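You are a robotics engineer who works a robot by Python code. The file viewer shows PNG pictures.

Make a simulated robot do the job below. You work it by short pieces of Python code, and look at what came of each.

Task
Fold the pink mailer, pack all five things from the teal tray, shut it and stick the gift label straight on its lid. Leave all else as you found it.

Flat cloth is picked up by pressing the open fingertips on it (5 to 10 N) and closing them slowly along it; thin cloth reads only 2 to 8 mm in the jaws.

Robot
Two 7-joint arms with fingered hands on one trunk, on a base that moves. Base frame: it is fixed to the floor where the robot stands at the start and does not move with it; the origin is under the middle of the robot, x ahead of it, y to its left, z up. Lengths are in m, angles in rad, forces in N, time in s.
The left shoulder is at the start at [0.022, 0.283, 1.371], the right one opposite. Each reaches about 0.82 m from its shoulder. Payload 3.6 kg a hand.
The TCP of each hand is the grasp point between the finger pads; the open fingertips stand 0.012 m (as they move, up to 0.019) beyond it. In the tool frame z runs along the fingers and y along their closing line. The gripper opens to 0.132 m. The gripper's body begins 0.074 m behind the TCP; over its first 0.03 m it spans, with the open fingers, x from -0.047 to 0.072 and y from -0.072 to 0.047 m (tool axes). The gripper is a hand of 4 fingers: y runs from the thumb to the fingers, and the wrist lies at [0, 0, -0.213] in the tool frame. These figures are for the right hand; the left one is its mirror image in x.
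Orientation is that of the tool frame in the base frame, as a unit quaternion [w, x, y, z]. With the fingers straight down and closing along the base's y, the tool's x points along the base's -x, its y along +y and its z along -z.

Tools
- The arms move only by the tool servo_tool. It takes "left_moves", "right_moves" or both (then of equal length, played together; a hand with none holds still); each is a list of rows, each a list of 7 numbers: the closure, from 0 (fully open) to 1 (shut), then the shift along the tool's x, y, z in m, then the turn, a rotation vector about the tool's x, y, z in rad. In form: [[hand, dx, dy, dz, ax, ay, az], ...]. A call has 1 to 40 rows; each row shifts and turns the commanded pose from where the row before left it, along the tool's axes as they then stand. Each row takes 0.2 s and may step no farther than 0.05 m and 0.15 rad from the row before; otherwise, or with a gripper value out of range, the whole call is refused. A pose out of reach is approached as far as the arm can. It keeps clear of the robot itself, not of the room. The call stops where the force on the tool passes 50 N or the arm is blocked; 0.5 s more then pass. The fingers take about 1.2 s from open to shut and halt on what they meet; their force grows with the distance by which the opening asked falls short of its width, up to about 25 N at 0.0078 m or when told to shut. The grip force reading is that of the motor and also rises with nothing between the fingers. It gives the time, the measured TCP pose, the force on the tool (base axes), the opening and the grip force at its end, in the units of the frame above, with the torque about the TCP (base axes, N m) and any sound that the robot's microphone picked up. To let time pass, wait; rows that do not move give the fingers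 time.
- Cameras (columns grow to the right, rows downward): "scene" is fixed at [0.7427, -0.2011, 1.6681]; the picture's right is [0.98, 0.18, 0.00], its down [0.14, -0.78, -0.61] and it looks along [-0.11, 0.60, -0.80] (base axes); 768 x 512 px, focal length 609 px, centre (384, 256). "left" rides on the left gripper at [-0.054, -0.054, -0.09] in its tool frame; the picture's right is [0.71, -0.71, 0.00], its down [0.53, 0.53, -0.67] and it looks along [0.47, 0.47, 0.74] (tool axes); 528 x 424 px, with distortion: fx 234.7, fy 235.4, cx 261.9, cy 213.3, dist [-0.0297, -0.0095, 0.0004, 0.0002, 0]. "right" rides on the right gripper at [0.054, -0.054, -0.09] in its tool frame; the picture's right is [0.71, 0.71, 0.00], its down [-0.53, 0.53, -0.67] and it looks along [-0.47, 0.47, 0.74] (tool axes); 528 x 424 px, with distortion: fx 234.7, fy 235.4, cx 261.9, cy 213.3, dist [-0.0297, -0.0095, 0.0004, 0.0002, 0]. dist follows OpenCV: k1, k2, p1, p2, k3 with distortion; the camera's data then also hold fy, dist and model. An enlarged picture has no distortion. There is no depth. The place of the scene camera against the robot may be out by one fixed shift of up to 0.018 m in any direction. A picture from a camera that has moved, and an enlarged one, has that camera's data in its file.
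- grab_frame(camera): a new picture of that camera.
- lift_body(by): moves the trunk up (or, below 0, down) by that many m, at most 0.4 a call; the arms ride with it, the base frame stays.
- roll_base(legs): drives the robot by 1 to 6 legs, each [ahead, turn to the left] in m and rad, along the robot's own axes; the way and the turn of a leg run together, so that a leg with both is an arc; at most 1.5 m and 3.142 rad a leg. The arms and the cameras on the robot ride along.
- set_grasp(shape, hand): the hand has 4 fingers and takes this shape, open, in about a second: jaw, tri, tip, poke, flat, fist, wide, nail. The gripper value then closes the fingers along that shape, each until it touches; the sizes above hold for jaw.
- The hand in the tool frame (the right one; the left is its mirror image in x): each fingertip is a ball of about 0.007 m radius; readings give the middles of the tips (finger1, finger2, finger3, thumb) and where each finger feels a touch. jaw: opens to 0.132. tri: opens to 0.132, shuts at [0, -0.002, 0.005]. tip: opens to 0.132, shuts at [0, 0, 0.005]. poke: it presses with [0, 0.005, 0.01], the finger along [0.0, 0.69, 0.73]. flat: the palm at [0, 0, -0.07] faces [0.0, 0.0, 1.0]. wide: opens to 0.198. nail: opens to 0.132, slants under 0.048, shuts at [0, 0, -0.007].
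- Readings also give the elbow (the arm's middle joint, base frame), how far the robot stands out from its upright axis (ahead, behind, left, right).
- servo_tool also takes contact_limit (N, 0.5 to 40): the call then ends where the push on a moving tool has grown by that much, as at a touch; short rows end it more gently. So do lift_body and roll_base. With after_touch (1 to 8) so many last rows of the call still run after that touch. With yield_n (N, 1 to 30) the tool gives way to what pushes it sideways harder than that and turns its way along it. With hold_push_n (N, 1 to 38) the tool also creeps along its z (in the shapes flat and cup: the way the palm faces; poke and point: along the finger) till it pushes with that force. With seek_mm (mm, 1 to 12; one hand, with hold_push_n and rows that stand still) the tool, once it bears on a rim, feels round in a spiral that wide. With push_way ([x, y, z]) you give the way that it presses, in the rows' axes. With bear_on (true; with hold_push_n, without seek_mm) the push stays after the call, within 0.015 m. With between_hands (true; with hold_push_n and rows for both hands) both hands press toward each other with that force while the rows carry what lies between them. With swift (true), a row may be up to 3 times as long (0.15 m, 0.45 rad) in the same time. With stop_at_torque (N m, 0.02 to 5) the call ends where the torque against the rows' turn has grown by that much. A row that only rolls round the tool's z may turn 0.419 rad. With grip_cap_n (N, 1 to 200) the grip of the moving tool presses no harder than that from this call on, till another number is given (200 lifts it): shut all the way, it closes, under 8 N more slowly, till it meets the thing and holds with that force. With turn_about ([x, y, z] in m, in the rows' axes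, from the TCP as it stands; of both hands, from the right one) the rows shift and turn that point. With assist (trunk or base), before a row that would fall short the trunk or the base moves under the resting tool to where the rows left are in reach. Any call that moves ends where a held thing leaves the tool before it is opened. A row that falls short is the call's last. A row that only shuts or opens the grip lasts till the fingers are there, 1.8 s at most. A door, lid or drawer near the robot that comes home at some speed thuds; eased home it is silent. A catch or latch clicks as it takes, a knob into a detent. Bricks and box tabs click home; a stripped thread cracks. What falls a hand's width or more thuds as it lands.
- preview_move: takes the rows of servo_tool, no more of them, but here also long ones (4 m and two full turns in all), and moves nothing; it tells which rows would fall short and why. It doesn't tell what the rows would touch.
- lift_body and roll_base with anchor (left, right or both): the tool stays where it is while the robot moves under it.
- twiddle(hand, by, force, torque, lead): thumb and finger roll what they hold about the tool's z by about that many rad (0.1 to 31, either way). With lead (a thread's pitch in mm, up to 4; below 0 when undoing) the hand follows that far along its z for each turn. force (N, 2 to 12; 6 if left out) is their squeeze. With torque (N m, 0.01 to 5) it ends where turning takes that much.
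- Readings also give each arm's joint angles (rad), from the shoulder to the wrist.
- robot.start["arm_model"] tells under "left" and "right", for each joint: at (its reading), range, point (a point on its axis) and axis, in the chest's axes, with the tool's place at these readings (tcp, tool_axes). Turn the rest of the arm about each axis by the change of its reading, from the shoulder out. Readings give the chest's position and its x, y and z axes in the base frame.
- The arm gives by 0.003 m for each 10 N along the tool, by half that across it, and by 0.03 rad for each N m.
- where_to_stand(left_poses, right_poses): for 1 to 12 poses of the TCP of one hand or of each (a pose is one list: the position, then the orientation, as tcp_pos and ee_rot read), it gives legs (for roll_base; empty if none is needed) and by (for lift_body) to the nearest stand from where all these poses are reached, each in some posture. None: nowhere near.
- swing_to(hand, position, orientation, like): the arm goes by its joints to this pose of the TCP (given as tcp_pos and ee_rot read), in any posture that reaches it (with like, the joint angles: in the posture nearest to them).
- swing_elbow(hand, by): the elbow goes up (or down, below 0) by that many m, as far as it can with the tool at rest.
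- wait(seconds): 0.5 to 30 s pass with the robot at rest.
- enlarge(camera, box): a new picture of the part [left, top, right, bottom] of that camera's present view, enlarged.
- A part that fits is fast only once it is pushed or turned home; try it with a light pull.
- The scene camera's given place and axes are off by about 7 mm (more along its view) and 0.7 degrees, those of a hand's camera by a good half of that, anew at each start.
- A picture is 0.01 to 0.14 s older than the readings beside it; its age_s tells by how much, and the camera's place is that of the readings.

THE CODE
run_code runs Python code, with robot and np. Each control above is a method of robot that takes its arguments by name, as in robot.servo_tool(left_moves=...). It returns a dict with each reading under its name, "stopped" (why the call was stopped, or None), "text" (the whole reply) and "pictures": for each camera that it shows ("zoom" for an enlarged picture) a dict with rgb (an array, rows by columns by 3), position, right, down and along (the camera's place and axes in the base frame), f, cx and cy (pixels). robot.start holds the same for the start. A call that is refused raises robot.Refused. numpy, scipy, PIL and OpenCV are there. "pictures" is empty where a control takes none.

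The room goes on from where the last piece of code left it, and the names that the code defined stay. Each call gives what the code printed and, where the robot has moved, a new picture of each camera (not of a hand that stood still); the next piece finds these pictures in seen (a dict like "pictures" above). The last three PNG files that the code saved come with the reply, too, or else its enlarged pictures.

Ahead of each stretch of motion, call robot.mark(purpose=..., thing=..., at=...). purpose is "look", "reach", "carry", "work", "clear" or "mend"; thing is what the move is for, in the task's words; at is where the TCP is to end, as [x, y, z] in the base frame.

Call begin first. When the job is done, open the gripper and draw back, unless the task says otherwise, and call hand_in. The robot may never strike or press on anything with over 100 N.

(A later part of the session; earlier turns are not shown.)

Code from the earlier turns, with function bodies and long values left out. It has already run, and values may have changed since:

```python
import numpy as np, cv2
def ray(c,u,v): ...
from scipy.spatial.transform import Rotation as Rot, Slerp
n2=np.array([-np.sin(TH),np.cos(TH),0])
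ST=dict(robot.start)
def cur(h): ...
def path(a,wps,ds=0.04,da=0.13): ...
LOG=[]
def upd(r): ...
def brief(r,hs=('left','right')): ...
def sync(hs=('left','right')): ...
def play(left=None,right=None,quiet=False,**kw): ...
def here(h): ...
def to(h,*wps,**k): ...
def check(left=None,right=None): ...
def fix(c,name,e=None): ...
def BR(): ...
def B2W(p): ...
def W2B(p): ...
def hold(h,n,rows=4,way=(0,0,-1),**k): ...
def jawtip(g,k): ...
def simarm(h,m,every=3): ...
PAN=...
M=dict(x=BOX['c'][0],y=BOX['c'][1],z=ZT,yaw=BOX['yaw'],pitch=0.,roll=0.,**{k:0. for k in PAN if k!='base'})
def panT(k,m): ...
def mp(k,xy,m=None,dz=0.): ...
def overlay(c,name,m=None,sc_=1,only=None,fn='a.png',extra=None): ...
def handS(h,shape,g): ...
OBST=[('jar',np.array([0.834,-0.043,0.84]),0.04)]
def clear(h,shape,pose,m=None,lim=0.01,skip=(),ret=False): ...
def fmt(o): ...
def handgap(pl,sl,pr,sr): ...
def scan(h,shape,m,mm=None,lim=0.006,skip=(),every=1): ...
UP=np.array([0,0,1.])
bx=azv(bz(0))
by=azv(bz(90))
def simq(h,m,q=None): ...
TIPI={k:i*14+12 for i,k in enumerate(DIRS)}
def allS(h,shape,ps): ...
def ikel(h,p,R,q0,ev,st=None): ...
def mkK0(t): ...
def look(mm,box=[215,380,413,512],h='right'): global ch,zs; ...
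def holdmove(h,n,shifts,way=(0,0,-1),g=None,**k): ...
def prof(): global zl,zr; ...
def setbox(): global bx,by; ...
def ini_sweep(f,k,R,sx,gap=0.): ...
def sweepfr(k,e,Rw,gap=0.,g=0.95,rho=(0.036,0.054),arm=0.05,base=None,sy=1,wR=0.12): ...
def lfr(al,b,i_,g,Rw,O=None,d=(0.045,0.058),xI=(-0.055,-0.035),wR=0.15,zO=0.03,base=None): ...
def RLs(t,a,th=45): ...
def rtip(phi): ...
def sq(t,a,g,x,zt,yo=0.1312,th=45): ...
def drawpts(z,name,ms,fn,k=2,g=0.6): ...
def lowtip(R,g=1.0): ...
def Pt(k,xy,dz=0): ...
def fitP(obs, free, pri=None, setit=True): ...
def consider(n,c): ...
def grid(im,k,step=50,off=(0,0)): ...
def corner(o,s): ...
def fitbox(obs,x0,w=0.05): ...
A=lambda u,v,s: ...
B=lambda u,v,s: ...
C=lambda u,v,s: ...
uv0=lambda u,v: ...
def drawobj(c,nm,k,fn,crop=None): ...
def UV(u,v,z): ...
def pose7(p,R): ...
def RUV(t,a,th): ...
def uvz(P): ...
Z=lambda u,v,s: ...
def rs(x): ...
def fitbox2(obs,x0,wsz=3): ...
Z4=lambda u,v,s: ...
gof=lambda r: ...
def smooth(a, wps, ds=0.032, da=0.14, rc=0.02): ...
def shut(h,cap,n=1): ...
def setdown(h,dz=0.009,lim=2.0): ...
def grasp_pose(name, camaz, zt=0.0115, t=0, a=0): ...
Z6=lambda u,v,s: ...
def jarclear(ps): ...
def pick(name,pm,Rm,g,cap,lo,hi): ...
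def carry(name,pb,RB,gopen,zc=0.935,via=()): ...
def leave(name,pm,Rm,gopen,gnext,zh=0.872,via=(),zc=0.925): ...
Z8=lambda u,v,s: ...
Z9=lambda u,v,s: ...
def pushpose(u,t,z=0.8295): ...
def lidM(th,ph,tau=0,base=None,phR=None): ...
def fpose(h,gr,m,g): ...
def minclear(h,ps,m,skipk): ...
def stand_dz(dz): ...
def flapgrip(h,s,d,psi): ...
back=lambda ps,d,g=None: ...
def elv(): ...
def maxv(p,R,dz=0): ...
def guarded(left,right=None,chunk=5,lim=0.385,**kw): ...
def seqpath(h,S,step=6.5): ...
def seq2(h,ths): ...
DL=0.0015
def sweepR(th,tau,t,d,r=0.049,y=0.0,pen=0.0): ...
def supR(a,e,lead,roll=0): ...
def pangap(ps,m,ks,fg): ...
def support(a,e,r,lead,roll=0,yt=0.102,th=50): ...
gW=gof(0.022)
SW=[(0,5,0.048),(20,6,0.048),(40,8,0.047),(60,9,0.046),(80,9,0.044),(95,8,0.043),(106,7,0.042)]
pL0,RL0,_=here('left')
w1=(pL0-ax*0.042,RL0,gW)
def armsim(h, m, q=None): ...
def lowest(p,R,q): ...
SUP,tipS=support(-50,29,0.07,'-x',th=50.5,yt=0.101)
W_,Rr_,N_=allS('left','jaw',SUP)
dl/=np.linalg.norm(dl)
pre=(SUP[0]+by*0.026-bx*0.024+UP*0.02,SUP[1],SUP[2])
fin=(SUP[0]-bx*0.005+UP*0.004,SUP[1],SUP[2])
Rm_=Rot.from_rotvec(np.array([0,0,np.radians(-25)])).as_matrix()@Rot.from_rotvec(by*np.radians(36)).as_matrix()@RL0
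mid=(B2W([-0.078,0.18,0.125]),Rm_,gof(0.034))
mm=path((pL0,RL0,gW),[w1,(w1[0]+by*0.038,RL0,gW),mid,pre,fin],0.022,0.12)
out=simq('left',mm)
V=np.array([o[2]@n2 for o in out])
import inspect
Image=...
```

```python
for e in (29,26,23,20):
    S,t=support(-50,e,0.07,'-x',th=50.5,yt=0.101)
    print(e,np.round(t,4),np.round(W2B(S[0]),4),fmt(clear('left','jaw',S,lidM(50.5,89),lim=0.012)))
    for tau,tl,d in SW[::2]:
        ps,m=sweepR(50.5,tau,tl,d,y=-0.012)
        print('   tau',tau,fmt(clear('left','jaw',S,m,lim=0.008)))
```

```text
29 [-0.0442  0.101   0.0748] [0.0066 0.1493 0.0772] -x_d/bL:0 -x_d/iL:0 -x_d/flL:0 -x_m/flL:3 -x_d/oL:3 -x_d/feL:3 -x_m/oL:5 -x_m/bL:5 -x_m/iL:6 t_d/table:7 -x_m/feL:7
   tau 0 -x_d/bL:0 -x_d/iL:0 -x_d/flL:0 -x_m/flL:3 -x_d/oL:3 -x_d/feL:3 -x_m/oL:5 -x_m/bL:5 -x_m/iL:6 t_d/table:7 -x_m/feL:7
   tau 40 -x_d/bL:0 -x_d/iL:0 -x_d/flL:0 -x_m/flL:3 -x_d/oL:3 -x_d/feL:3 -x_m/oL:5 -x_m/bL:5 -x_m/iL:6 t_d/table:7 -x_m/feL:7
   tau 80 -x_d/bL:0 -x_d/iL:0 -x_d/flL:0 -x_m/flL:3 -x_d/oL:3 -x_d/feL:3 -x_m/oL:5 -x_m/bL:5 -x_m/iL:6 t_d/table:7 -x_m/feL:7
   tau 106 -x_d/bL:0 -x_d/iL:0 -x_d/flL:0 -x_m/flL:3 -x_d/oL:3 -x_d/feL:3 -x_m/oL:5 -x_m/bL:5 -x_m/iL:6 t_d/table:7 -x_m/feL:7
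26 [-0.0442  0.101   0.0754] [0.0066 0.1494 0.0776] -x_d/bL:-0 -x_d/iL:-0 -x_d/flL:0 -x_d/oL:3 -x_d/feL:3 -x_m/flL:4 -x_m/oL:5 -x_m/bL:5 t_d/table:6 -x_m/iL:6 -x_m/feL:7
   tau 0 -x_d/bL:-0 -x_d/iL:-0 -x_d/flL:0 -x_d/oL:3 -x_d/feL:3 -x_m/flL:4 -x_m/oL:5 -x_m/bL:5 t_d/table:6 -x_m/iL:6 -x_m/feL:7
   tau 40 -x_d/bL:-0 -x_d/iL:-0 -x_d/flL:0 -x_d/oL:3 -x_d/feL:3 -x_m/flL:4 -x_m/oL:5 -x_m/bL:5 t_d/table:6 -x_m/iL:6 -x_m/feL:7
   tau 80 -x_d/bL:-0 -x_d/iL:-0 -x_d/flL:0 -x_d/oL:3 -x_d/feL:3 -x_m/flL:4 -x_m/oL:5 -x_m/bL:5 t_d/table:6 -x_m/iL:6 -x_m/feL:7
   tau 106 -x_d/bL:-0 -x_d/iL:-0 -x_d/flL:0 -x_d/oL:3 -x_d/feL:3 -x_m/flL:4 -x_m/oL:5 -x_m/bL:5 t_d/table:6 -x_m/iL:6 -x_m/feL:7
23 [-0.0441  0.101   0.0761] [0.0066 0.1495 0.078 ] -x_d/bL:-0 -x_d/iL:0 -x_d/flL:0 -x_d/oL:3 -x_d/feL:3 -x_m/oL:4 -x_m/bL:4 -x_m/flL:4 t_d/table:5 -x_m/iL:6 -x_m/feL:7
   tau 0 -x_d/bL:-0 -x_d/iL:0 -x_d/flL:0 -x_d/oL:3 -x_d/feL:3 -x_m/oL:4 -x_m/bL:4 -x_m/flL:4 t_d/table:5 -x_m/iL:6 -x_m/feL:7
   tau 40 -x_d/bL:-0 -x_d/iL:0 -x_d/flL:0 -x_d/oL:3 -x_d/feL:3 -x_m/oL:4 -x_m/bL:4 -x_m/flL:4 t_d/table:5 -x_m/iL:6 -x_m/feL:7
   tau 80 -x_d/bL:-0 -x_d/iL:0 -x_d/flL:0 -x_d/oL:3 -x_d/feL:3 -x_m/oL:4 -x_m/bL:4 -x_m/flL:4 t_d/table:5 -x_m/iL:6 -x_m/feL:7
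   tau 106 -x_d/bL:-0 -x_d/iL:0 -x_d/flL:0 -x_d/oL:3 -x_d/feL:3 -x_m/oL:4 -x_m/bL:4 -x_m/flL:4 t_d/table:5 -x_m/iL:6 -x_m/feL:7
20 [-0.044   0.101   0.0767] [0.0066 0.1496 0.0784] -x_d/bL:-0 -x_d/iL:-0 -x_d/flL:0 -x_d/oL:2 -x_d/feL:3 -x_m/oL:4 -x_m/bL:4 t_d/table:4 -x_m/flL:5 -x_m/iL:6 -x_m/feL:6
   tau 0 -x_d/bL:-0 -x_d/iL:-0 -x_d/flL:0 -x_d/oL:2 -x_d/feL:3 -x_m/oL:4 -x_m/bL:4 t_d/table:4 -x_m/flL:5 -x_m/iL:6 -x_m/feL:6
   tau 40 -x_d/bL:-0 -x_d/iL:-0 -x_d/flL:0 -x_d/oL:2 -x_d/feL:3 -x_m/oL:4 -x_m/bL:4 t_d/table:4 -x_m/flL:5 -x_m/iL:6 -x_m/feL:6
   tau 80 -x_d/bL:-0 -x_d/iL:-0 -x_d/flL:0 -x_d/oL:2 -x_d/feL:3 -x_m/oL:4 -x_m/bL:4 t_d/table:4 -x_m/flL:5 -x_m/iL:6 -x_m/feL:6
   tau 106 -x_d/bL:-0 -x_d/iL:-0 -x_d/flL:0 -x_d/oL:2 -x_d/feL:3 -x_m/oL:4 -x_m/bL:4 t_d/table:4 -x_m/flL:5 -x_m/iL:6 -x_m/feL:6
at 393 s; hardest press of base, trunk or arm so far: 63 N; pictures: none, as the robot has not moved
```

```python
SUP,tipS=support(-50,26,0.07,'-x',th=50.5,yt=0.101)
off=lambda ps,d:(ps[0]+BR()@np.array(d,float),ps[1],ps[2])
fin=off(SUP,(-0.003,0,0.003));pre=off(fin,(-0.019,0.026,0.016))
print('here',np.round(W2B(here('left')[0]),4),np.round(W2B(pL0),4),np.round(W2B(cur('left')[0]),4))
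mA=mm[:7]
mB=smooth(mA[-1],[mid,pre,fin],0.025,0.12,0.015)
mcur=dict(M)
scan('left','jaw',mA+mB,mcur,0.008)
for ps in (mA+mB)[::3]: print(handgap(ps,'jaw',here('right'),'jaw'))
simarm('left',mA,2)
check(left=mA+mB)
print(len(mB))
```

```text
here [-0.035   0.1054  0.1204] [-0.035   0.1054  0.1204] [-0.037   0.1065  0.1175]
0 t_d/flL:1 +x_d/flL:5
17 -x_d/flL:2 -x_d/bL:3 -x_d/iL:3 -x_d/oL:6 -x_d/feL:7
18 -x_d/flL:2 -x_d/bL:3 -x_d/iL:3 -x_m/flL:5 -x_d/oL:6 -x_d/feL:6 -x_m/oL:8 -x_m/bL:8
(np.float64(0.047), '2_m', '+x_d')
(np.float64(0.081), '2_m', '+x_d')
(np.float64(0.092), '2_m', '+x_d')
(np.float64(0.102), '2_m', '+x_d')
(np.float64(0.115), '2_m', '+x_d')
(np.float64(0.119), '2_d', '2_d')
(np.float64(0.108), '2_d', '2_d')
0 [ 0.01  0.28 -0.99  1.85 -1.05 -1.09  0.65] e0.0000 elbow u0.220 v0.299 z1.025
2 [-0.05  0.35 -0.99  1.94 -1.06 -1.1   0.65] e0.0000 elbow u0.202 v0.318 z1.029
4 [-0.04  0.46 -0.95  2.04 -0.87 -1.08  0.53] e0.0000 elbow u0.204 v0.351 z1.040
6 [ 0.03  0.58 -0.92  2.16 -0.5  -1.11  0.33] e0.0000 elbow u0.228 v0.385 z1.058
PREVIEW: every row is in reach
12
at 393 s; hardest press of base, trunk or arm so far: 63 N; pictures: scene
```

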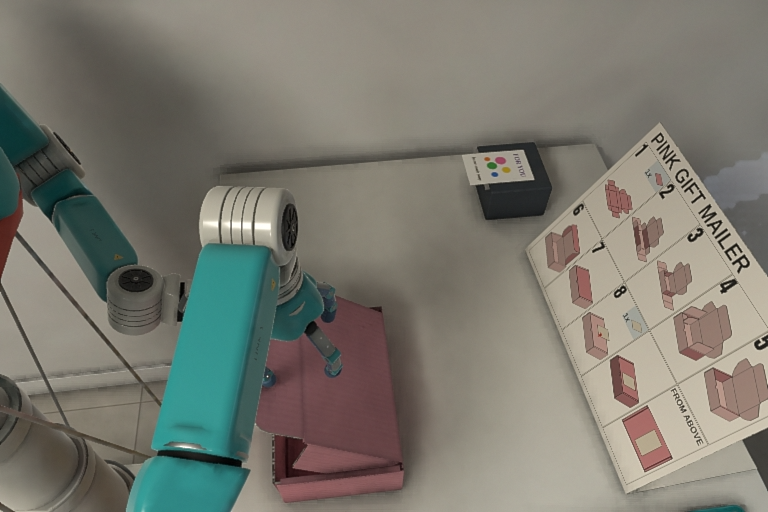

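```python
robot.mark(purpose='clear',thing='left lid flap of the pink mailer',at=[float(x) for x in mA[-1][0]])
r=play(left=[(pL0,RL0,gW)]*2,quiet=True);print(r['stopped'],ST['left_finger_gap'],ST['left_ft_force'],ST['right_ft_force'],np.round(W2B(cur('left')[0]),4))
if not r['stopped']:
    ok=guarded(mA,chunk=7,lim=0.39)
```

```text
None 0.0314 [-0.1, 0.6, -0.3] [0.2, 0.0, 0.3] [-0.0352  0.1041  0.1168]
0 elbow v 0.383 [0.028, 0.574, -0.929, 2.157, -0.503, -1.121, 0.328] None []
t 396.3 stopped: None
left p [0.5011, 0.2722, 0.9469] F [0.8, 0.1, 0.7] T [0.0, -0.01, 0.04] gap 0.0414 ff 0.0 q [0.028, 0.574, -0.929, 2.157, -0.503, -1.121, 0.328] elbow [0.1095 0.433  1.0575] v=0.383
right p [0.5955, 0.1216, 1.0399] F [0.5, 0.8, 1.2] T [0.01, 0.0, 0.0] gap 0.0835 ff 0.1 q [1.084, 0.243, -1.011, 1.573, 0.986, -1.773, 0.543] elbow [ 0.5695 -0.167   1.2017] v=-0.324
  > right_touch: [-, -, -, [0.0035, -0.053, 0.0106]]
  > left joints allow a turn about the tool's z of: [5.061, -2.269]
  > hardest press of base, trunk or arm so far: 63 N
  > stops so far: 1
at 396 s; hardest press of base, trunk or arm so far: 63 N; pictures: scene, left
```

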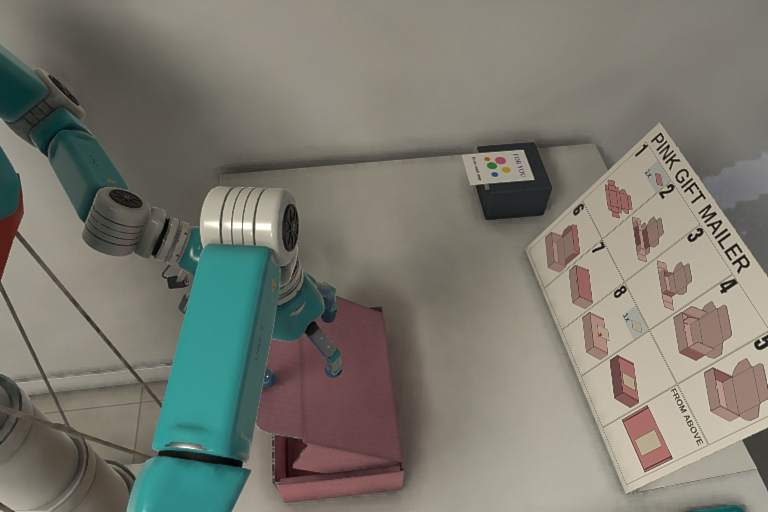

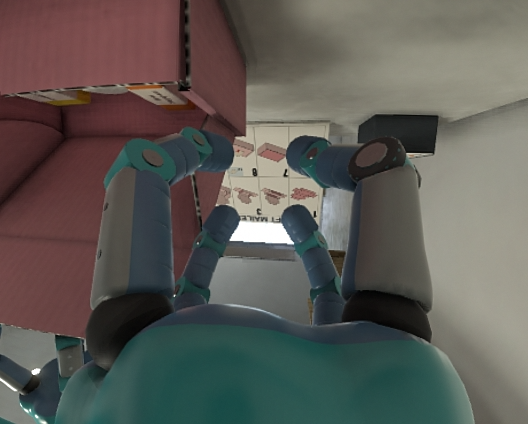

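```python
robot.mark(purpose='reach',thing='left wall of the pink mailer, to prop the lid',at=[float(x) for x in fin[0]])
r=upd(robot.swing_elbow(hand='left',by=-0.05));brief(r,('left',));sync(('left',))
mB=smooth(here('left'),[mid,pre,fin],0.025,0.12,0.015)
simarm('left',mB,2)
cl=robot.grab_frame(camera='left')['pictures']['left'];overlay(cl,'left',M,sc_=2,fn='b.png')
```

```text
t 397.4 stopped: None
left p [0.5027, 0.2729, 0.9478] F [-0.6, 0.4, 1.0] T [0.02, -0.03, 0.01] gap 0.0414 ff 0.0 q [-0.208, 0.332, -0.668, 2.147, -0.469, -0.946, -0.049] elbow [0.0566 0.3527 1.0337] v=0.322
  > left hand out of reach, approached as far as the arm can: row 1
  > right_touch: [[0.0499, -0.0042, 0.0129], -, -, -]
  > hardest press of base, trunk or arm so far: 63 N
  > stops so far: 1
0 [-0.17  0.38 -0.66  2.16 -0.35 -1.   -0.1 ] e0.0000 elbow u0.169 v0.333 z1.036
2 [-0.05  0.5  -0.63  2.21  0.01 -1.17 -0.22] e0.0000 elbow u0.211 v0.371 z1.050
4 [ 0.01  0.6  -0.55  2.14  0.36 -1.07 -0.28] e0.0000 elbow u0.231 v0.398 z1.066
6 [ 0.01  0.63 -0.52  2.    0.6  -0.79 -0.35] e0.0000 elbow u0.230 v0.408 z1.072
8 [ 0.06  0.69 -0.57  1.83  0.96 -0.5  -0.51] e0.0000 elbow u0.245 v0.422 z1.084
10 [ 0.19  0.68 -0.72  1.64  1.33 -0.3  -0.76] e0.0001 elbow u0.282 v0.415 z1.087
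11 [ 0.2   0.67 -0.73  1.61  1.33 -0.3  -0.76] e0.0002 elbow u0.287 v0.409 z1.085
at 397 s; hardest press of base, trunk or arm so far: 63 N; pictures: scene, b.png
```

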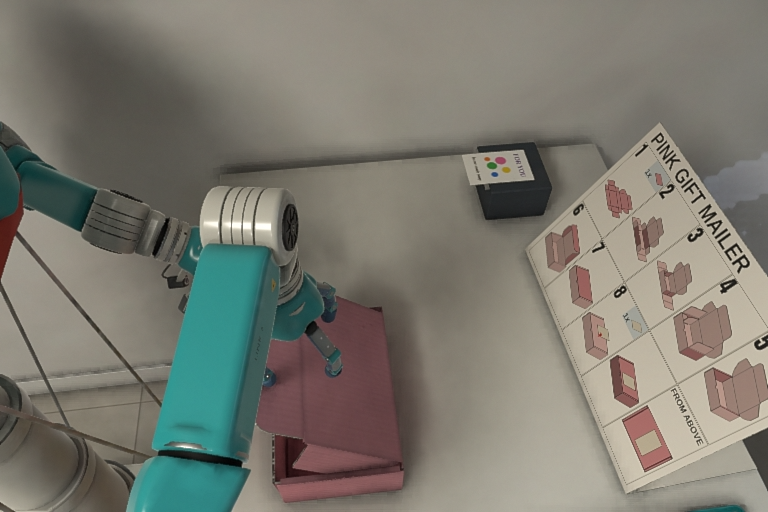

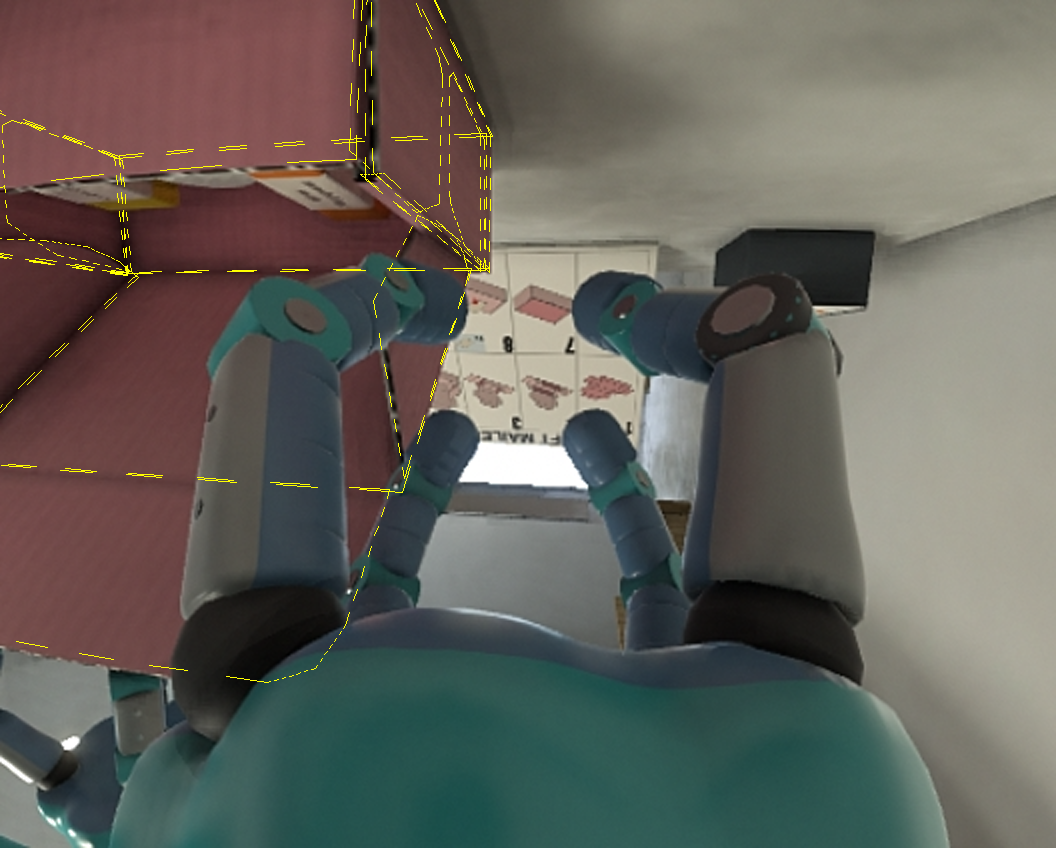

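```python
S_=simq('left',mB)
for i in (0,2,3,4):
    q,el=lowest(mB[i][0],mB[i][1],S_[i][0]);print(i,'from v %.3f z %.3f'%(S_[i][2]@n2,S_[i][2][2]),'lowest',np.round(q,2),np.round(uvz(el),3))
    for ev in (0.34,0.32,0.30,0.28):
        q,e,el=ikel('left',mB[i][0],mB[i][1],S_[i][0],ev)
        o=simq('left',mB[i+1:],q);print('    ev',ev,np.round(q,2),np.round(uvz(el),3),'max v %.3f'%max(x[2]@n2 for x in o),'end',np.round(o[-1][0],2),np.round(uvz(o[-1][2]),3))
# previous swings
for l in LOG[-400:]:
    t=l['text'] if isinstance(l,dict) else str(l)
    if 'out of reach' in t and 'row 1' in t: print([x for x in t.split('\n') if x.startswith(('time','left_elbow','left_joint','left hand'))])
```

```text
0 from v 0.333 z 1.036 lowest [-0.29  0.17 -0.51  2.15 -0.29 -0.92 -0.4 ] [0.131 0.273 1.028]
    ev 0.34 [-0.15  0.4  -0.68  2.16 -0.36 -1.01 -0.06] [0.175 0.34  1.038] max v 0.435 end [ 0.24  0.7  -0.8   1.61  1.33 -0.24 -0.71] [0.296 0.417 1.094]
    ev 0.32 [-0.2   0.33 -0.62  2.16 -0.34 -0.98 -0.16] [0.159 0.32  1.033] max v 0.414 end [ 0.15  0.6  -0.62  1.61  1.32 -0.39 -0.83] [0.273 0.394 1.071]
    ev 0.3 [-0.24  0.26 -0.57  2.16 -0.32 -0.95 -0.26] [0.146 0.3   1.03 ] max v 0.391 end [ 0.09  0.5  -0.48  1.61  1.28 -0.51 -0.91] [0.256 0.371 1.055]
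    ev 0.28 [-0.28  0.2  -0.53  2.15 -0.3  -0.92 -0.36] [0.135 0.28  1.029] max v 0.367 end [ 0.05  0.41 -0.37  1.6   1.24 -0.61 -0.97] [0.245 0.348 1.043]
2 from v 0.371 z 1.050 lowest [-0.25  0.08 -0.34  2.19  0.01 -1.17 -0.77] [0.149 0.251 1.023]
    ev 0.34 [-0.12  0.39 -0.53  2.2   0.01 -1.17 -0.38] [0.188 0.34  1.037] max v 0.391 end [ 0.09  0.5  -0.49  1.61  1.28 -0.5  -0.91] [0.257 0.371 1.055]
    ev 0.32 [-0.15  0.32 -0.48  2.2   0.01 -1.17 -0.47] [0.177 0.32  1.031] max v 0.367 end [ 0.05  0.41 -0.37  1.6   1.24 -0.61 -0.97] [0.245 0.348 1.043]
    ev 0.3 [-0.19  0.25 -0.44  2.2   0.01 -1.17 -0.56] [0.167 0.3   1.027] max v 0.344 end [ 0.02  0.32 -0.28  1.6   1.19 -0.7  -1.03] [0.237 0.326 1.034]
    ev 0.28 [-0.21  0.18 -0.39  2.2   0.02 -1.17 -0.65] [0.158 0.28  1.025] max v 0.322 end [ 0.    0.24 -0.19  1.6   1.15 -0.78 -1.08] [0.232 0.304 1.028]
3 from v 0.388 z 1.059 lowest [-0.21  0.03 -0.23  2.17  0.15 -1.29 -0.91] [0.163 0.238 1.021]
    ev 0.34 [-0.09  0.38 -0.45  2.18  0.2  -1.22 -0.49] [0.197 0.34  1.037] max v 0.370 end [ 0.05  0.42 -0.39  1.6   1.24 -0.59 -0.97] [0.246 0.351 1.044]
    ev 0.32 [-0.12  0.31 -0.4   2.18  0.19 -1.23 -0.58] [0.188 0.32  1.031] max v 0.348 end [ 0.02  0.33 -0.29  1.6   1.2  -0.69 -1.02] [0.238 0.329 1.035]
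    ev 0.3 [-0.15  0.24 -0.35  2.18  0.18 -1.25 -0.66] [0.18  0.3   1.026] max v 0.326 end [ 0.01  0.25 -0.21  1.6   1.16 -0.77 -1.07] [0.232 0.308 1.029]
    ev 0.28 [-0.17  0.17 -0.31  2.18  0.18 -1.26 -0.74] [0.173 0.28  1.023] max v 0.304 end [-0.01  0.18 -0.13  1.6   1.12 -0.84 -1.12] [0.229 0.287 1.024]
4 from v 0.398 z 1.066 lowest [-0.18  0.01 -0.14  2.12  0.3  -1.29 -0.97] [0.172 0.233 1.02 ]
    ev 0.34 [-0.09  0.38 -0.37  2.13  0.36 -1.16 -0.56] [0.198 0.34  1.037] max v 0.359 end [ 0.04  0.38 -0.34  1.6   1.22 -0.64 -0.99] [0.242 0.34  1.039]
    ev 0.32 [-0.12  0.3  -0.32  2.13  0.35 -1.19 -0.65] [0.191 0.32  1.03 ] max v 0.337 end [ 0.01  0.29 -0.25  1.6   1.18 -0.73 -1.05] [0.235 0.319 1.032]
    ev 0.3 [-0.14  0.23 -0.28  2.13  0.34 -1.21 -0.72] [0.184 0.3   1.026] max v 0.316 end [-0.    0.22 -0.17  1.6   1.14 -0.8  -1.09] [0.23  0.298 1.026]
    ev 0.28 [-0.15  0.17 -0.23  2.13  0.33 -1.24 -0.8 ] [0.179 0.28  1.023] max v 0.294 end [-0.01  0.15 -0.09  1.6   1.1  -0.87 -1.14] [0.228 0.278 1.023]
['time: 397.4', 'left_joint angles: [-0.208, 0.332, -0.668, 2.147, -0.469, -0.946, -0.049]', 'left_elbow: [0.0566, 0.3527, 1.0337]', 'left hand out of reach, approached as far as the arm can: row 1']
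at 397 s; hardest press of base, trunk or arm so far: 63 N; pictures: none, as the robot has not moved
```

```python
if check(left=mB[:3]):
    ok=guarded(mB[:3],chunk=3,lim=0.39)
    r=upd(robot.swing_elbow(hand='left',by=-0.03));brief(r,('left',));sync(('left',))
    mC=mB[3:]
    simarm('left',mC,2)
```

```text
PREVIEW: every row is in reach
0 elbow v 0.373 [-0.049, 0.501, -0.623, 2.218, 0.007, -1.176, -0.218] None []
t 398.5 stopped: None
left p [0.4961, 0.2885, 0.9471] F [-0.2, 0.6, 0.5] T [0.0, -0.02, -0.01] gap 0.0512 ff 0.1 q [-0.049, 0.501, -0.623, 2.218, 0.007, -1.176, -0.218] elbow [0.0918 0.4173 1.0504] v=0.373
right p [0.5947, 0.1227, 1.0393] F [0.9, 0.9, 0.9] T [0.0, 0.03, 0.0] gap 0.0829 ff 0.0 q [1.084, 0.243, -1.011, 1.573, 0.986, -1.773, 0.543] elbow [ 0.5695 -0.167   1.2017] v=-0.324
  > right_touch: [[0.0499, -0.0038, 0.0132], -, -, -]
  > left joints allow a turn about the tool's z of: [4.887, -1.571]
  > hardest press of base, trunk or arm so far: 63 N
  > stops so far: 1
t 399.8 stopped: None
left p [0.4968, 0.2859, 0.9468] F [0.2, 0.4, -0.3] T [0.0, 0.0, 0.01] gap 0.0513 ff 0.0 q [-0.241, 0.117, -0.361, 2.208, 0.007, -1.182, -0.719] elbow [0.0681 0.2925 1.023 ] v=0.261
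  > right_touch: [[0.051, -0.0032, 0.0127], -, -, -]
  > hardest press of base, trunk or arm so far: 63 N
  > stops so far: 1
0 [-0.17  0.16 -0.31  2.18  0.17 -1.27 -0.75] e0.0000 elbow u0.173 v0.278 z1.022
2 [-0.14  0.2  -0.2   2.07  0.47 -1.15 -0.8 ] e0.0000 elbow u0.183 v0.291 z1.024
4 [-0.12  0.22 -0.14  1.92  0.77 -1.01 -0.9 ] e0.0000 elbow u0.192 v0.299 z1.025
6 [-0.07  0.22 -0.1   1.72  1.1  -0.9  -1.07] e0.0000 elbow u0.209 v0.300 z1.025
8 [-0.01  0.17 -0.12  1.6   1.11 -0.85 -1.12] e0.0001 elbow u0.228 v0.286 z1.023
at 400 s; hardest press of base, trunk or arm so far: 63 N; pictures: scene, left
```

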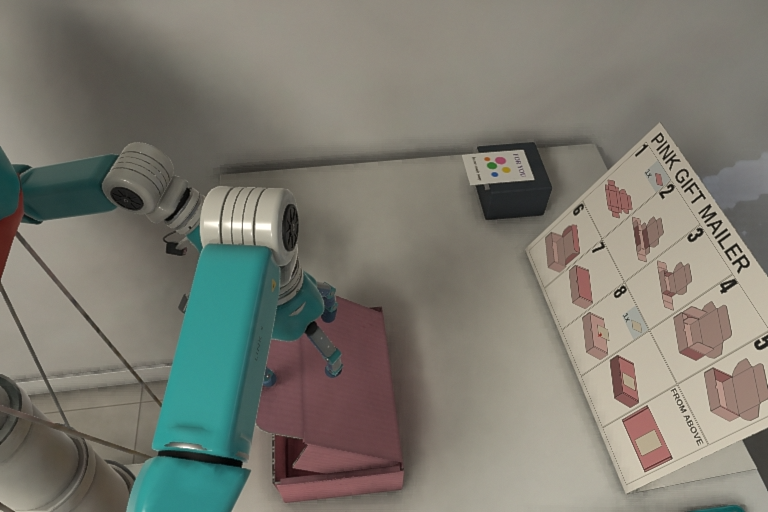

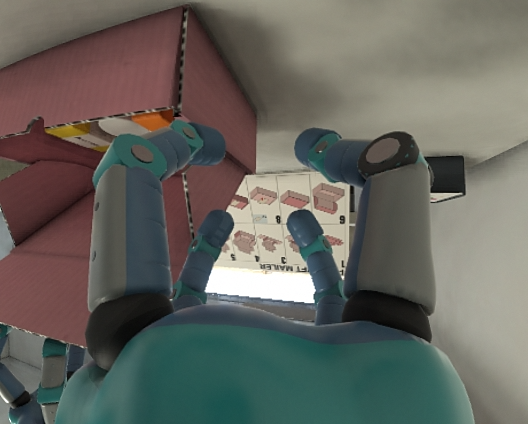

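```python
cl=robot.grab_frame(camera='left')['pictures']['left']
zl=robot.enlarge(camera='left',box=[0,0,280,225])['pictures']['zoom']
print(zl['rgb'].shape)
overlay(zl,'left',M,sc_=1.5,fn='b.png')
Image.fromarray(cv2.resize(zl['rgb'],None,fx=1.5,fy=1.5,interpolation=cv2.INTER_CUBIC)).save('a.png')
```

```text
(425, 528, 3)
at 400 s; hardest press of base, trunk or arm so far: 63 N; pictures: b.png, a.png
```

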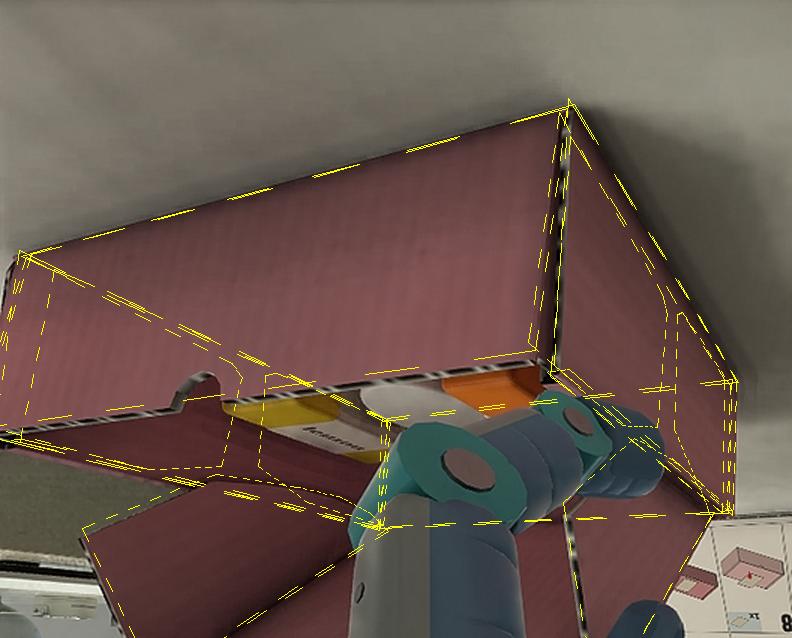

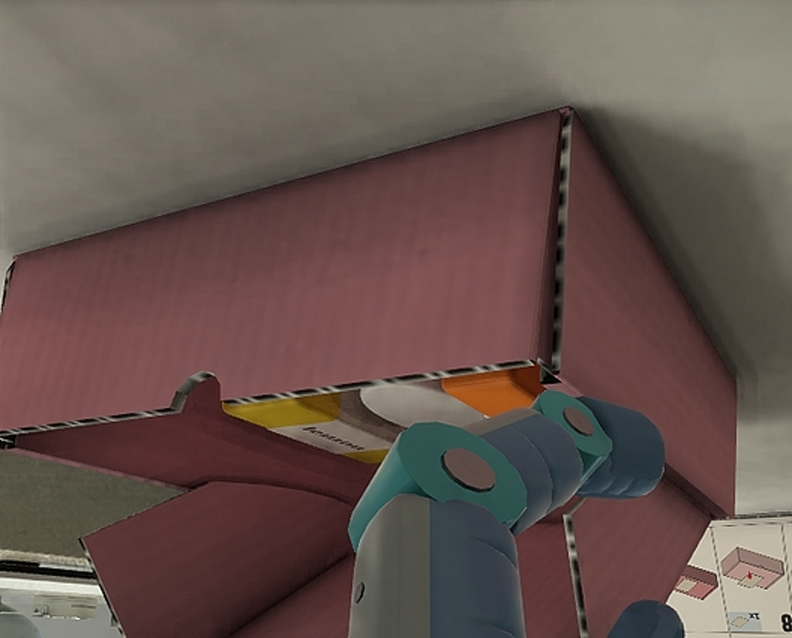

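```python
mC=smooth(here('left'),[mid,pre],0.025,0.12,0.015)
scan('left','jaw',mC,M,0.008)
if check(left=mC):
    ok=guarded(mC,chunk=40,lim=0.39)
    cl=robot.grab_frame(camera='left')['pictures']['left'];overlay(cl,'left',M,sc_=2,fn='b.png')
```

```text
PREVIEW: every row is in reach
0 elbow v 0.298 [-0.073, 0.201, -0.059, 1.723, 1.127, -0.932, -1.101] None []
t 401.8 stopped: None
left p [0.5551, 0.3092, 0.9184] F [-0.8, -0.3, 0.1] T [0.01, 0.02, 0.0] gap 0.1223 ff 0.1 q [-0.073, 0.201, -0.059, 1.723, 1.127, -0.932, -1.101] elbow [0.109  0.3441 1.0237] v=0.298
right p [0.5946, 0.1226, 1.0392] F [-0.3, -0.2, 0.8] T [0.01, 0.0, 0.0] gap 0.0833 ff 0.0 q [1.084, 0.243, -1.009, 1.573, 0.986, -1.773, 0.543] elbow [ 0.5724 -0.1673  1.2023] v=-0.325
  > right_touch: [[0.0499, -0.005, 0.0135], -, -, -]
  > left joints allow a turn about the tool's z of: [5.411, -2.269]
  > hardest press of base, trunk or arm so far: 63 N
  > stops so far: 1
at 402 s; hardest press of base, trunk or arm so far: 63 N; pictures: scene, left, b.png
```

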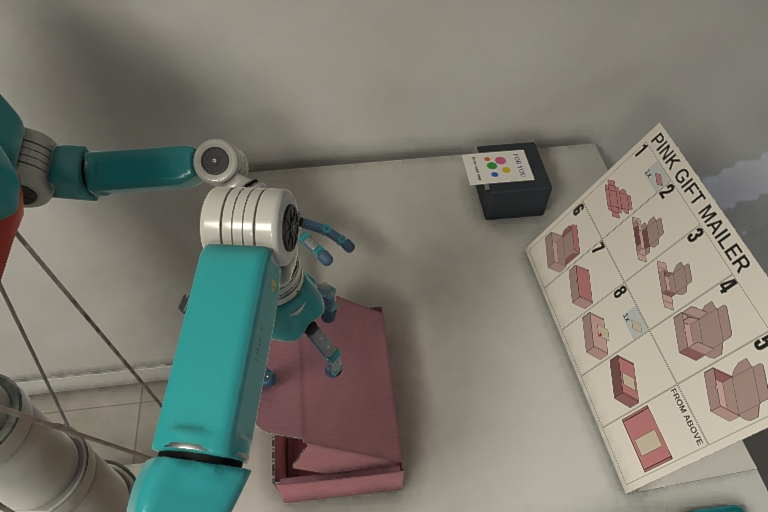

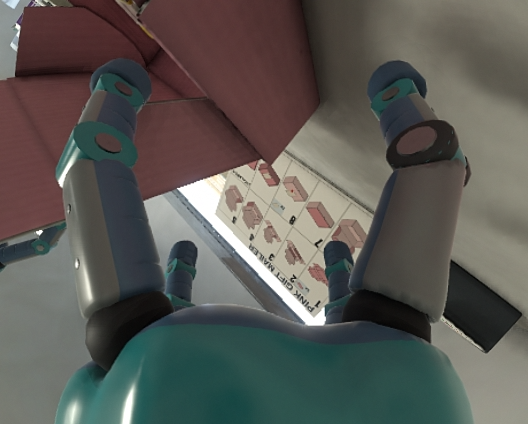

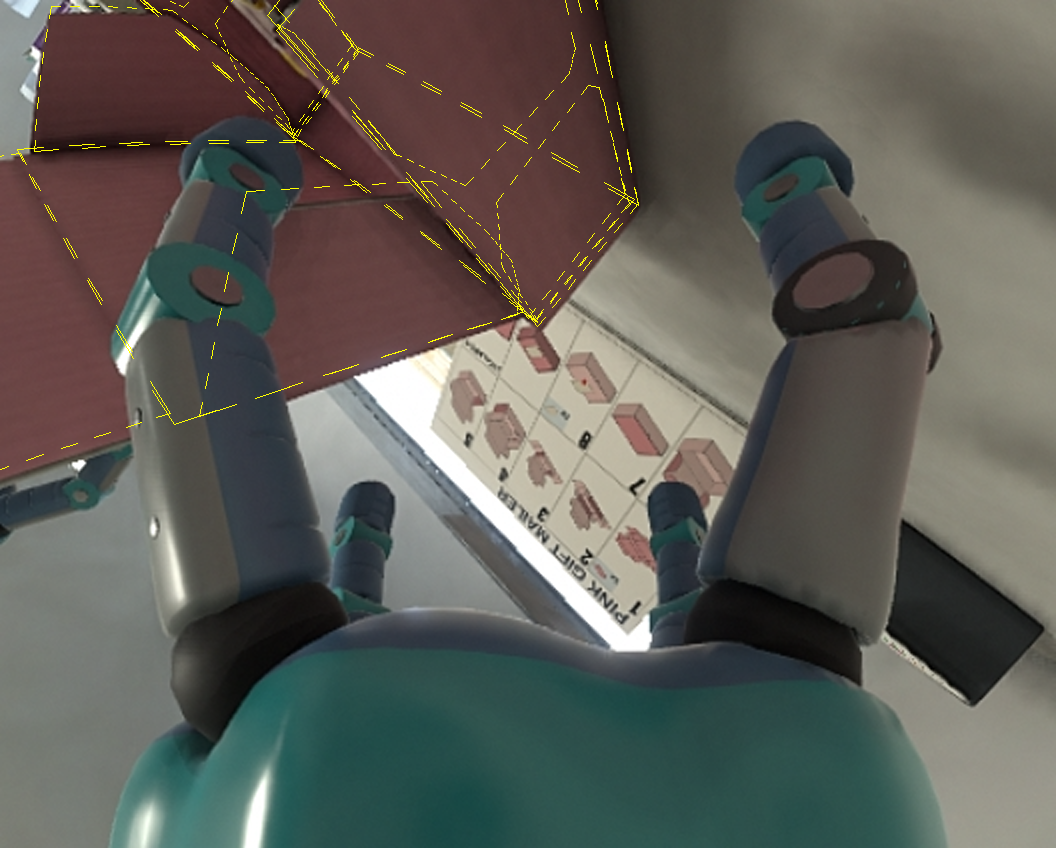

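```python
fin2=off(SUP,(0.000,0,0.0035))
mD=to('left',fin2,ds=0.008)
if check(left=mD):
    r=play(left=mD,contact_limit=3)
    print(np.round(W2B(cur('left')[0]),4))
    if not r['stopped']:
        robot.mark(purpose='work',thing='pink mailer: pin its left wall',at=[float(x) for x in SUP[0]])
        r=hold('left',8,rows=4);print(np.round(W2B(cur('left')[0]),4),np.round(W2B(SUP[0]),4))
    cl=robot.grab_frame(camera='left')['pictures']['left'];overlay(cl,'left',M,sc_=2,fn='b.png')
```

```text
PREVIEW: every row is in reach
t 403.7 stopped: None
left p [0.5823, 0.2906, 0.9037] F [0.2, -0.3, 0.7] T [-0.02, -0.02, -0.03] gap 0.1258 ff 0.1 q [-0.002, 0.154, -0.094, 1.606, 1.098, -0.878, -1.126] elbow [0.1397 0.335  1.0226] v=0.281
right p [0.5945, 0.1228, 1.0396] F [0.3, 0.2, 1.0] T [0.0, -0.01, -0.02] gap 0.0831 ff 0.0 q [1.086, 0.243, -1.009, 1.573, 0.988, -1.775, 0.543] elbow [ 0.5724 -0.1673  1.2023] v=-0.325
  > right_touch: [[0.0503, -0.0042, 0.0123], -, -, -]
  > left joints allow a turn about the tool's z of: [5.411, -1.92]
  > hardest press of base, trunk or arm so far: 63 N
  > stops so far: 1
[0.0058 0.1515 0.0822]
t 405.0 stopped: None
left p [0.5838, 0.2895, 0.8952] F [0.0, -0.2, 5.7] T [-0.27, 0.26, 0.07] gap 0.126 ff 0.1 q [0.005, 0.152, -0.094, 1.569, 1.126, -0.864, -1.154] elbow [0.1419 0.3331 1.0198] v=0.278
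  > left_touch: [[-0.0687, -0.0039, -0.0088], -, -, -]
  > right_touch: [[0.0496, -0.0037, 0.0135], -, -, -]
  > left joints allow a turn about the tool's z of: [5.411, -2.094]
  > hardest press of base, trunk or arm so far: 63 N
  > stops so far: 1
[0.007  0.15   0.0737] [0.0066 0.1494 0.0776]
at 405 s; hardest press of base, trunk or arm so far: 63 N; pictures: scene, left, b.png
```

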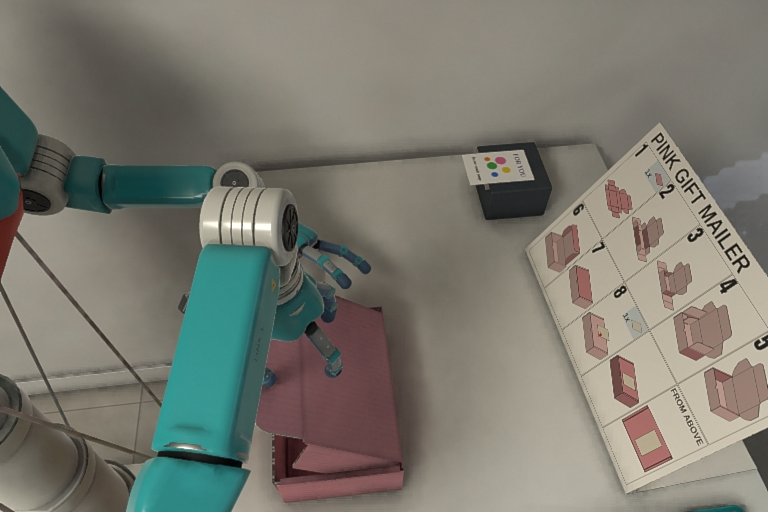

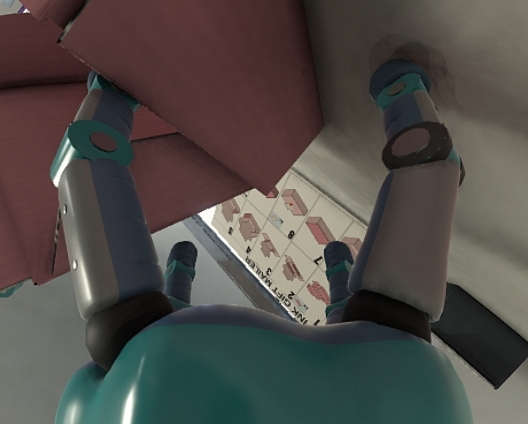

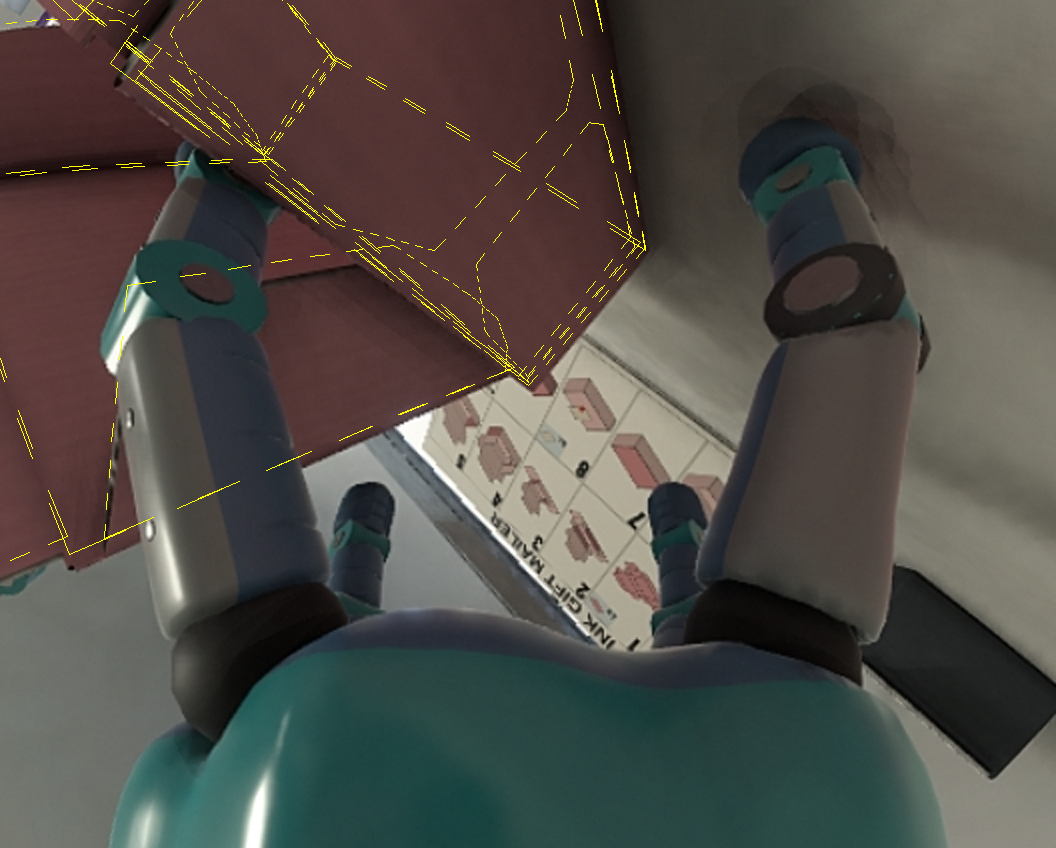

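```python
c=fix(cl,'left')
def ony(c,u,v,y):
    d=ray(c,u,v);d=d[1] if isinstance(d,tuple) else d;o=W2B(c['position']);db=BR().T@d;return o+db*(y-o[1])/db[1]
E=[ony(c,u/2,v/2,0.112) for u,v in((360,263),(262,285))]
print(np.round(E,4));d=E[1]-E[0];print('edge theta',np.degrees(np.arctan2(-d[0],d[2])))
hinge=W2B(mp('lid',(0.1487,0.109),M,-0.0012));print('hinge',np.round(hinge,4))
for th in (48,49,50):
    n=np.array([-np.cos(np.radians(th)),0,-np.sin(np.radians(th))]);print(th,[round((e-hinge)@n,4) for e in E])
print('wall top',np.round([ony(c,u/2,v/2,0.1226) for u,v in((360,263),(118,85),(520,385))],4))
print('lid corner',np.round([ony(c,u/2,v/2,0.1102) for u,v in((105,558),(75,570))],4), np.round(W2B(mp('lid',(0.298,0.109),M,-0.0012)),4))
print(ST['left_fingertips']);p,R=cur('left');print(np.round([W2B(p+R@np.array(t)) for t in ST['left_fingertips']],4))
print('touch',np.round(W2B(p+R@np.array([-0.0687,-0.0039,-0.0088])),4))
```

```text
[[-0.0221  0.112   0.0738]
 [-0.0381  0.112   0.0892]]
edge theta 46.07313703996596
hinge [0.0778 0.109  0.071 ]
48 [np.float64(0.0647), np.float64(0.064)]
49 [np.float64(0.0634), np.float64(0.0623)]
50 [np.float64(0.062), np.float64(0.0605)]
wall top [[-0.0317  0.1226  0.0731]
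 [-0.0767  0.1226  0.0733]
 [ 0.0636  0.1226  0.0737]]
lid corner [[-0.0286  0.1102  0.1683]
 [-0.0335  0.1102  0.1718]] [-0.0354  0.109   0.1683]
[[-0.0709, -0.0002, 0.0048], [0.0002, 0.0705, 0.005], [0.0682, -0.0005, 0.0055], [0.0001, -0.0702, 0.0061]]
[[-0.0446  0.1012  0.0721]
 [ 0.0302  0.1235  0.1349]
 [ 0.0622  0.1902  0.0702]
 [-0.0096  0.1689  0.0079]]
touch [-0.0518  0.1132  0.0747]
at 405 s; hardest press of base, trunk or arm so far: 63 N; pictures: none, as the robot has not moved
```

```python
TH=51
sw=[sweepR(TH,t,tl,d,y=-0.012) for t,tl,d in SW]
for (ps,m),s in zip(sw,SW): print(s,np.round(W2B(ps[0]),4),fmt(clear('right','jaw',ps,m,0.006)),handgap(here('left'),'jaw',ps,'jaw'))
print(np.round(W2B(here('right')[0]),4),np.round(W2B(cur('right')[0]),4))
mS=path(here('right'),[s[0] for s in sw[:4]],0.008,0.1)
print(len(mS))
if check(right=mS):
    robot.mark(purpose='work',thing='tuck flap of the pink mailer',at=[float(x) for x in sw[-1][0][0]])
    r=play(right=mS,contact_limit=10)
    print(np.round(W2B(cur('left')[0]),4))
    look(sw[3][1],box=[215,270,455,512])
```

```text
(0, 5, 0.048) [-0.0375 -0.012   0.2092] +x_d/tuck:-2 t_d/tuck:-2 (np.float64(0.111), '2_d', '2_d')
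(20, 6, 0.048) [-0.0479 -0.012   0.1964] +x_d/tuck:-2 t_d/tuck:-2 (np.float64(0.108), '2_d', '2_d')
(40, 8, 0.047) [-0.0523 -0.012   0.1815] +x_d/tuck:-1 t_d/tuck:-1 (np.float64(0.103), '2_d', '2_d')
(60, 9, 0.046) [-0.0509 -0.012   0.166 ] +x_d/tuck:-0 t_d/tuck:-0 (np.float64(0.097), '2_d', '2_d')
(80, 9, 0.044) [-0.0433 -0.012   0.1523] t_d/tuck:0 +x_d/tuck:0 2_d/lid:1 -x_d/lid:1 (np.float64(0.09), '2_d', '2_d')
(95, 8, 0.043) [-0.0352 -0.012   0.1435] 2_d/lid:-1 -x_d/lid:-1 t_d/tuck:0 +x_d/tuck:0 (np.float64(0.085), '2_d', '2_d')
(106, 7, 0.042) [-0.0281 -0.012   0.1387] 2_d/lid:-1 -x_d/lid:-1 t_d/tuck:0 +x_d/tuck:0 (np.float64(0.082), '-x_d', '+x_d')
[-0.0319 -0.012   0.2153] [-0.0321 -0.0126  0.2182]
9
PREVIEW: every row is in reach
t 407.9 stopped: None
left p [0.5843, 0.2885, 0.8948] F [-0.2, -1.8, 8.1] T [-0.36, 0.29, 0.06] gap 0.126 ff 0.2 q [0.007, 0.152, -0.094, 1.56, 1.131, -0.864, -1.159] elbow [0.1396 0.3365 1.0246] v=0.282
right p [0.5743, 0.1145, 0.9905] F [-1.7, -1.5, 4.6] T [0.08, 0.31, 0.08] gap 0.0852 ff 0.0 q [0.986, 0.251, -1.107, 1.642, 0.853, -1.693, 0.599] elbow [ 0.559  -0.1825  1.1733] v=-0.335
  > left_touch: [[-0.0679, -0.0017, -0.0088], -, -, -]
  > right_touch: [[0.0529, -0.0047, 0.0118], -, -, -]
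  > right joints allow a turn about the tool's z of: [2.618, -3.84]
  > hardest press of base, trunk or arm so far: 63 N
  > stops so far: 1
[0.0071 0.1489 0.0733]
at 408 s; hardest press of base, trunk or arm so far: 63 N; pictures: scene, right, a.png, b.png
```

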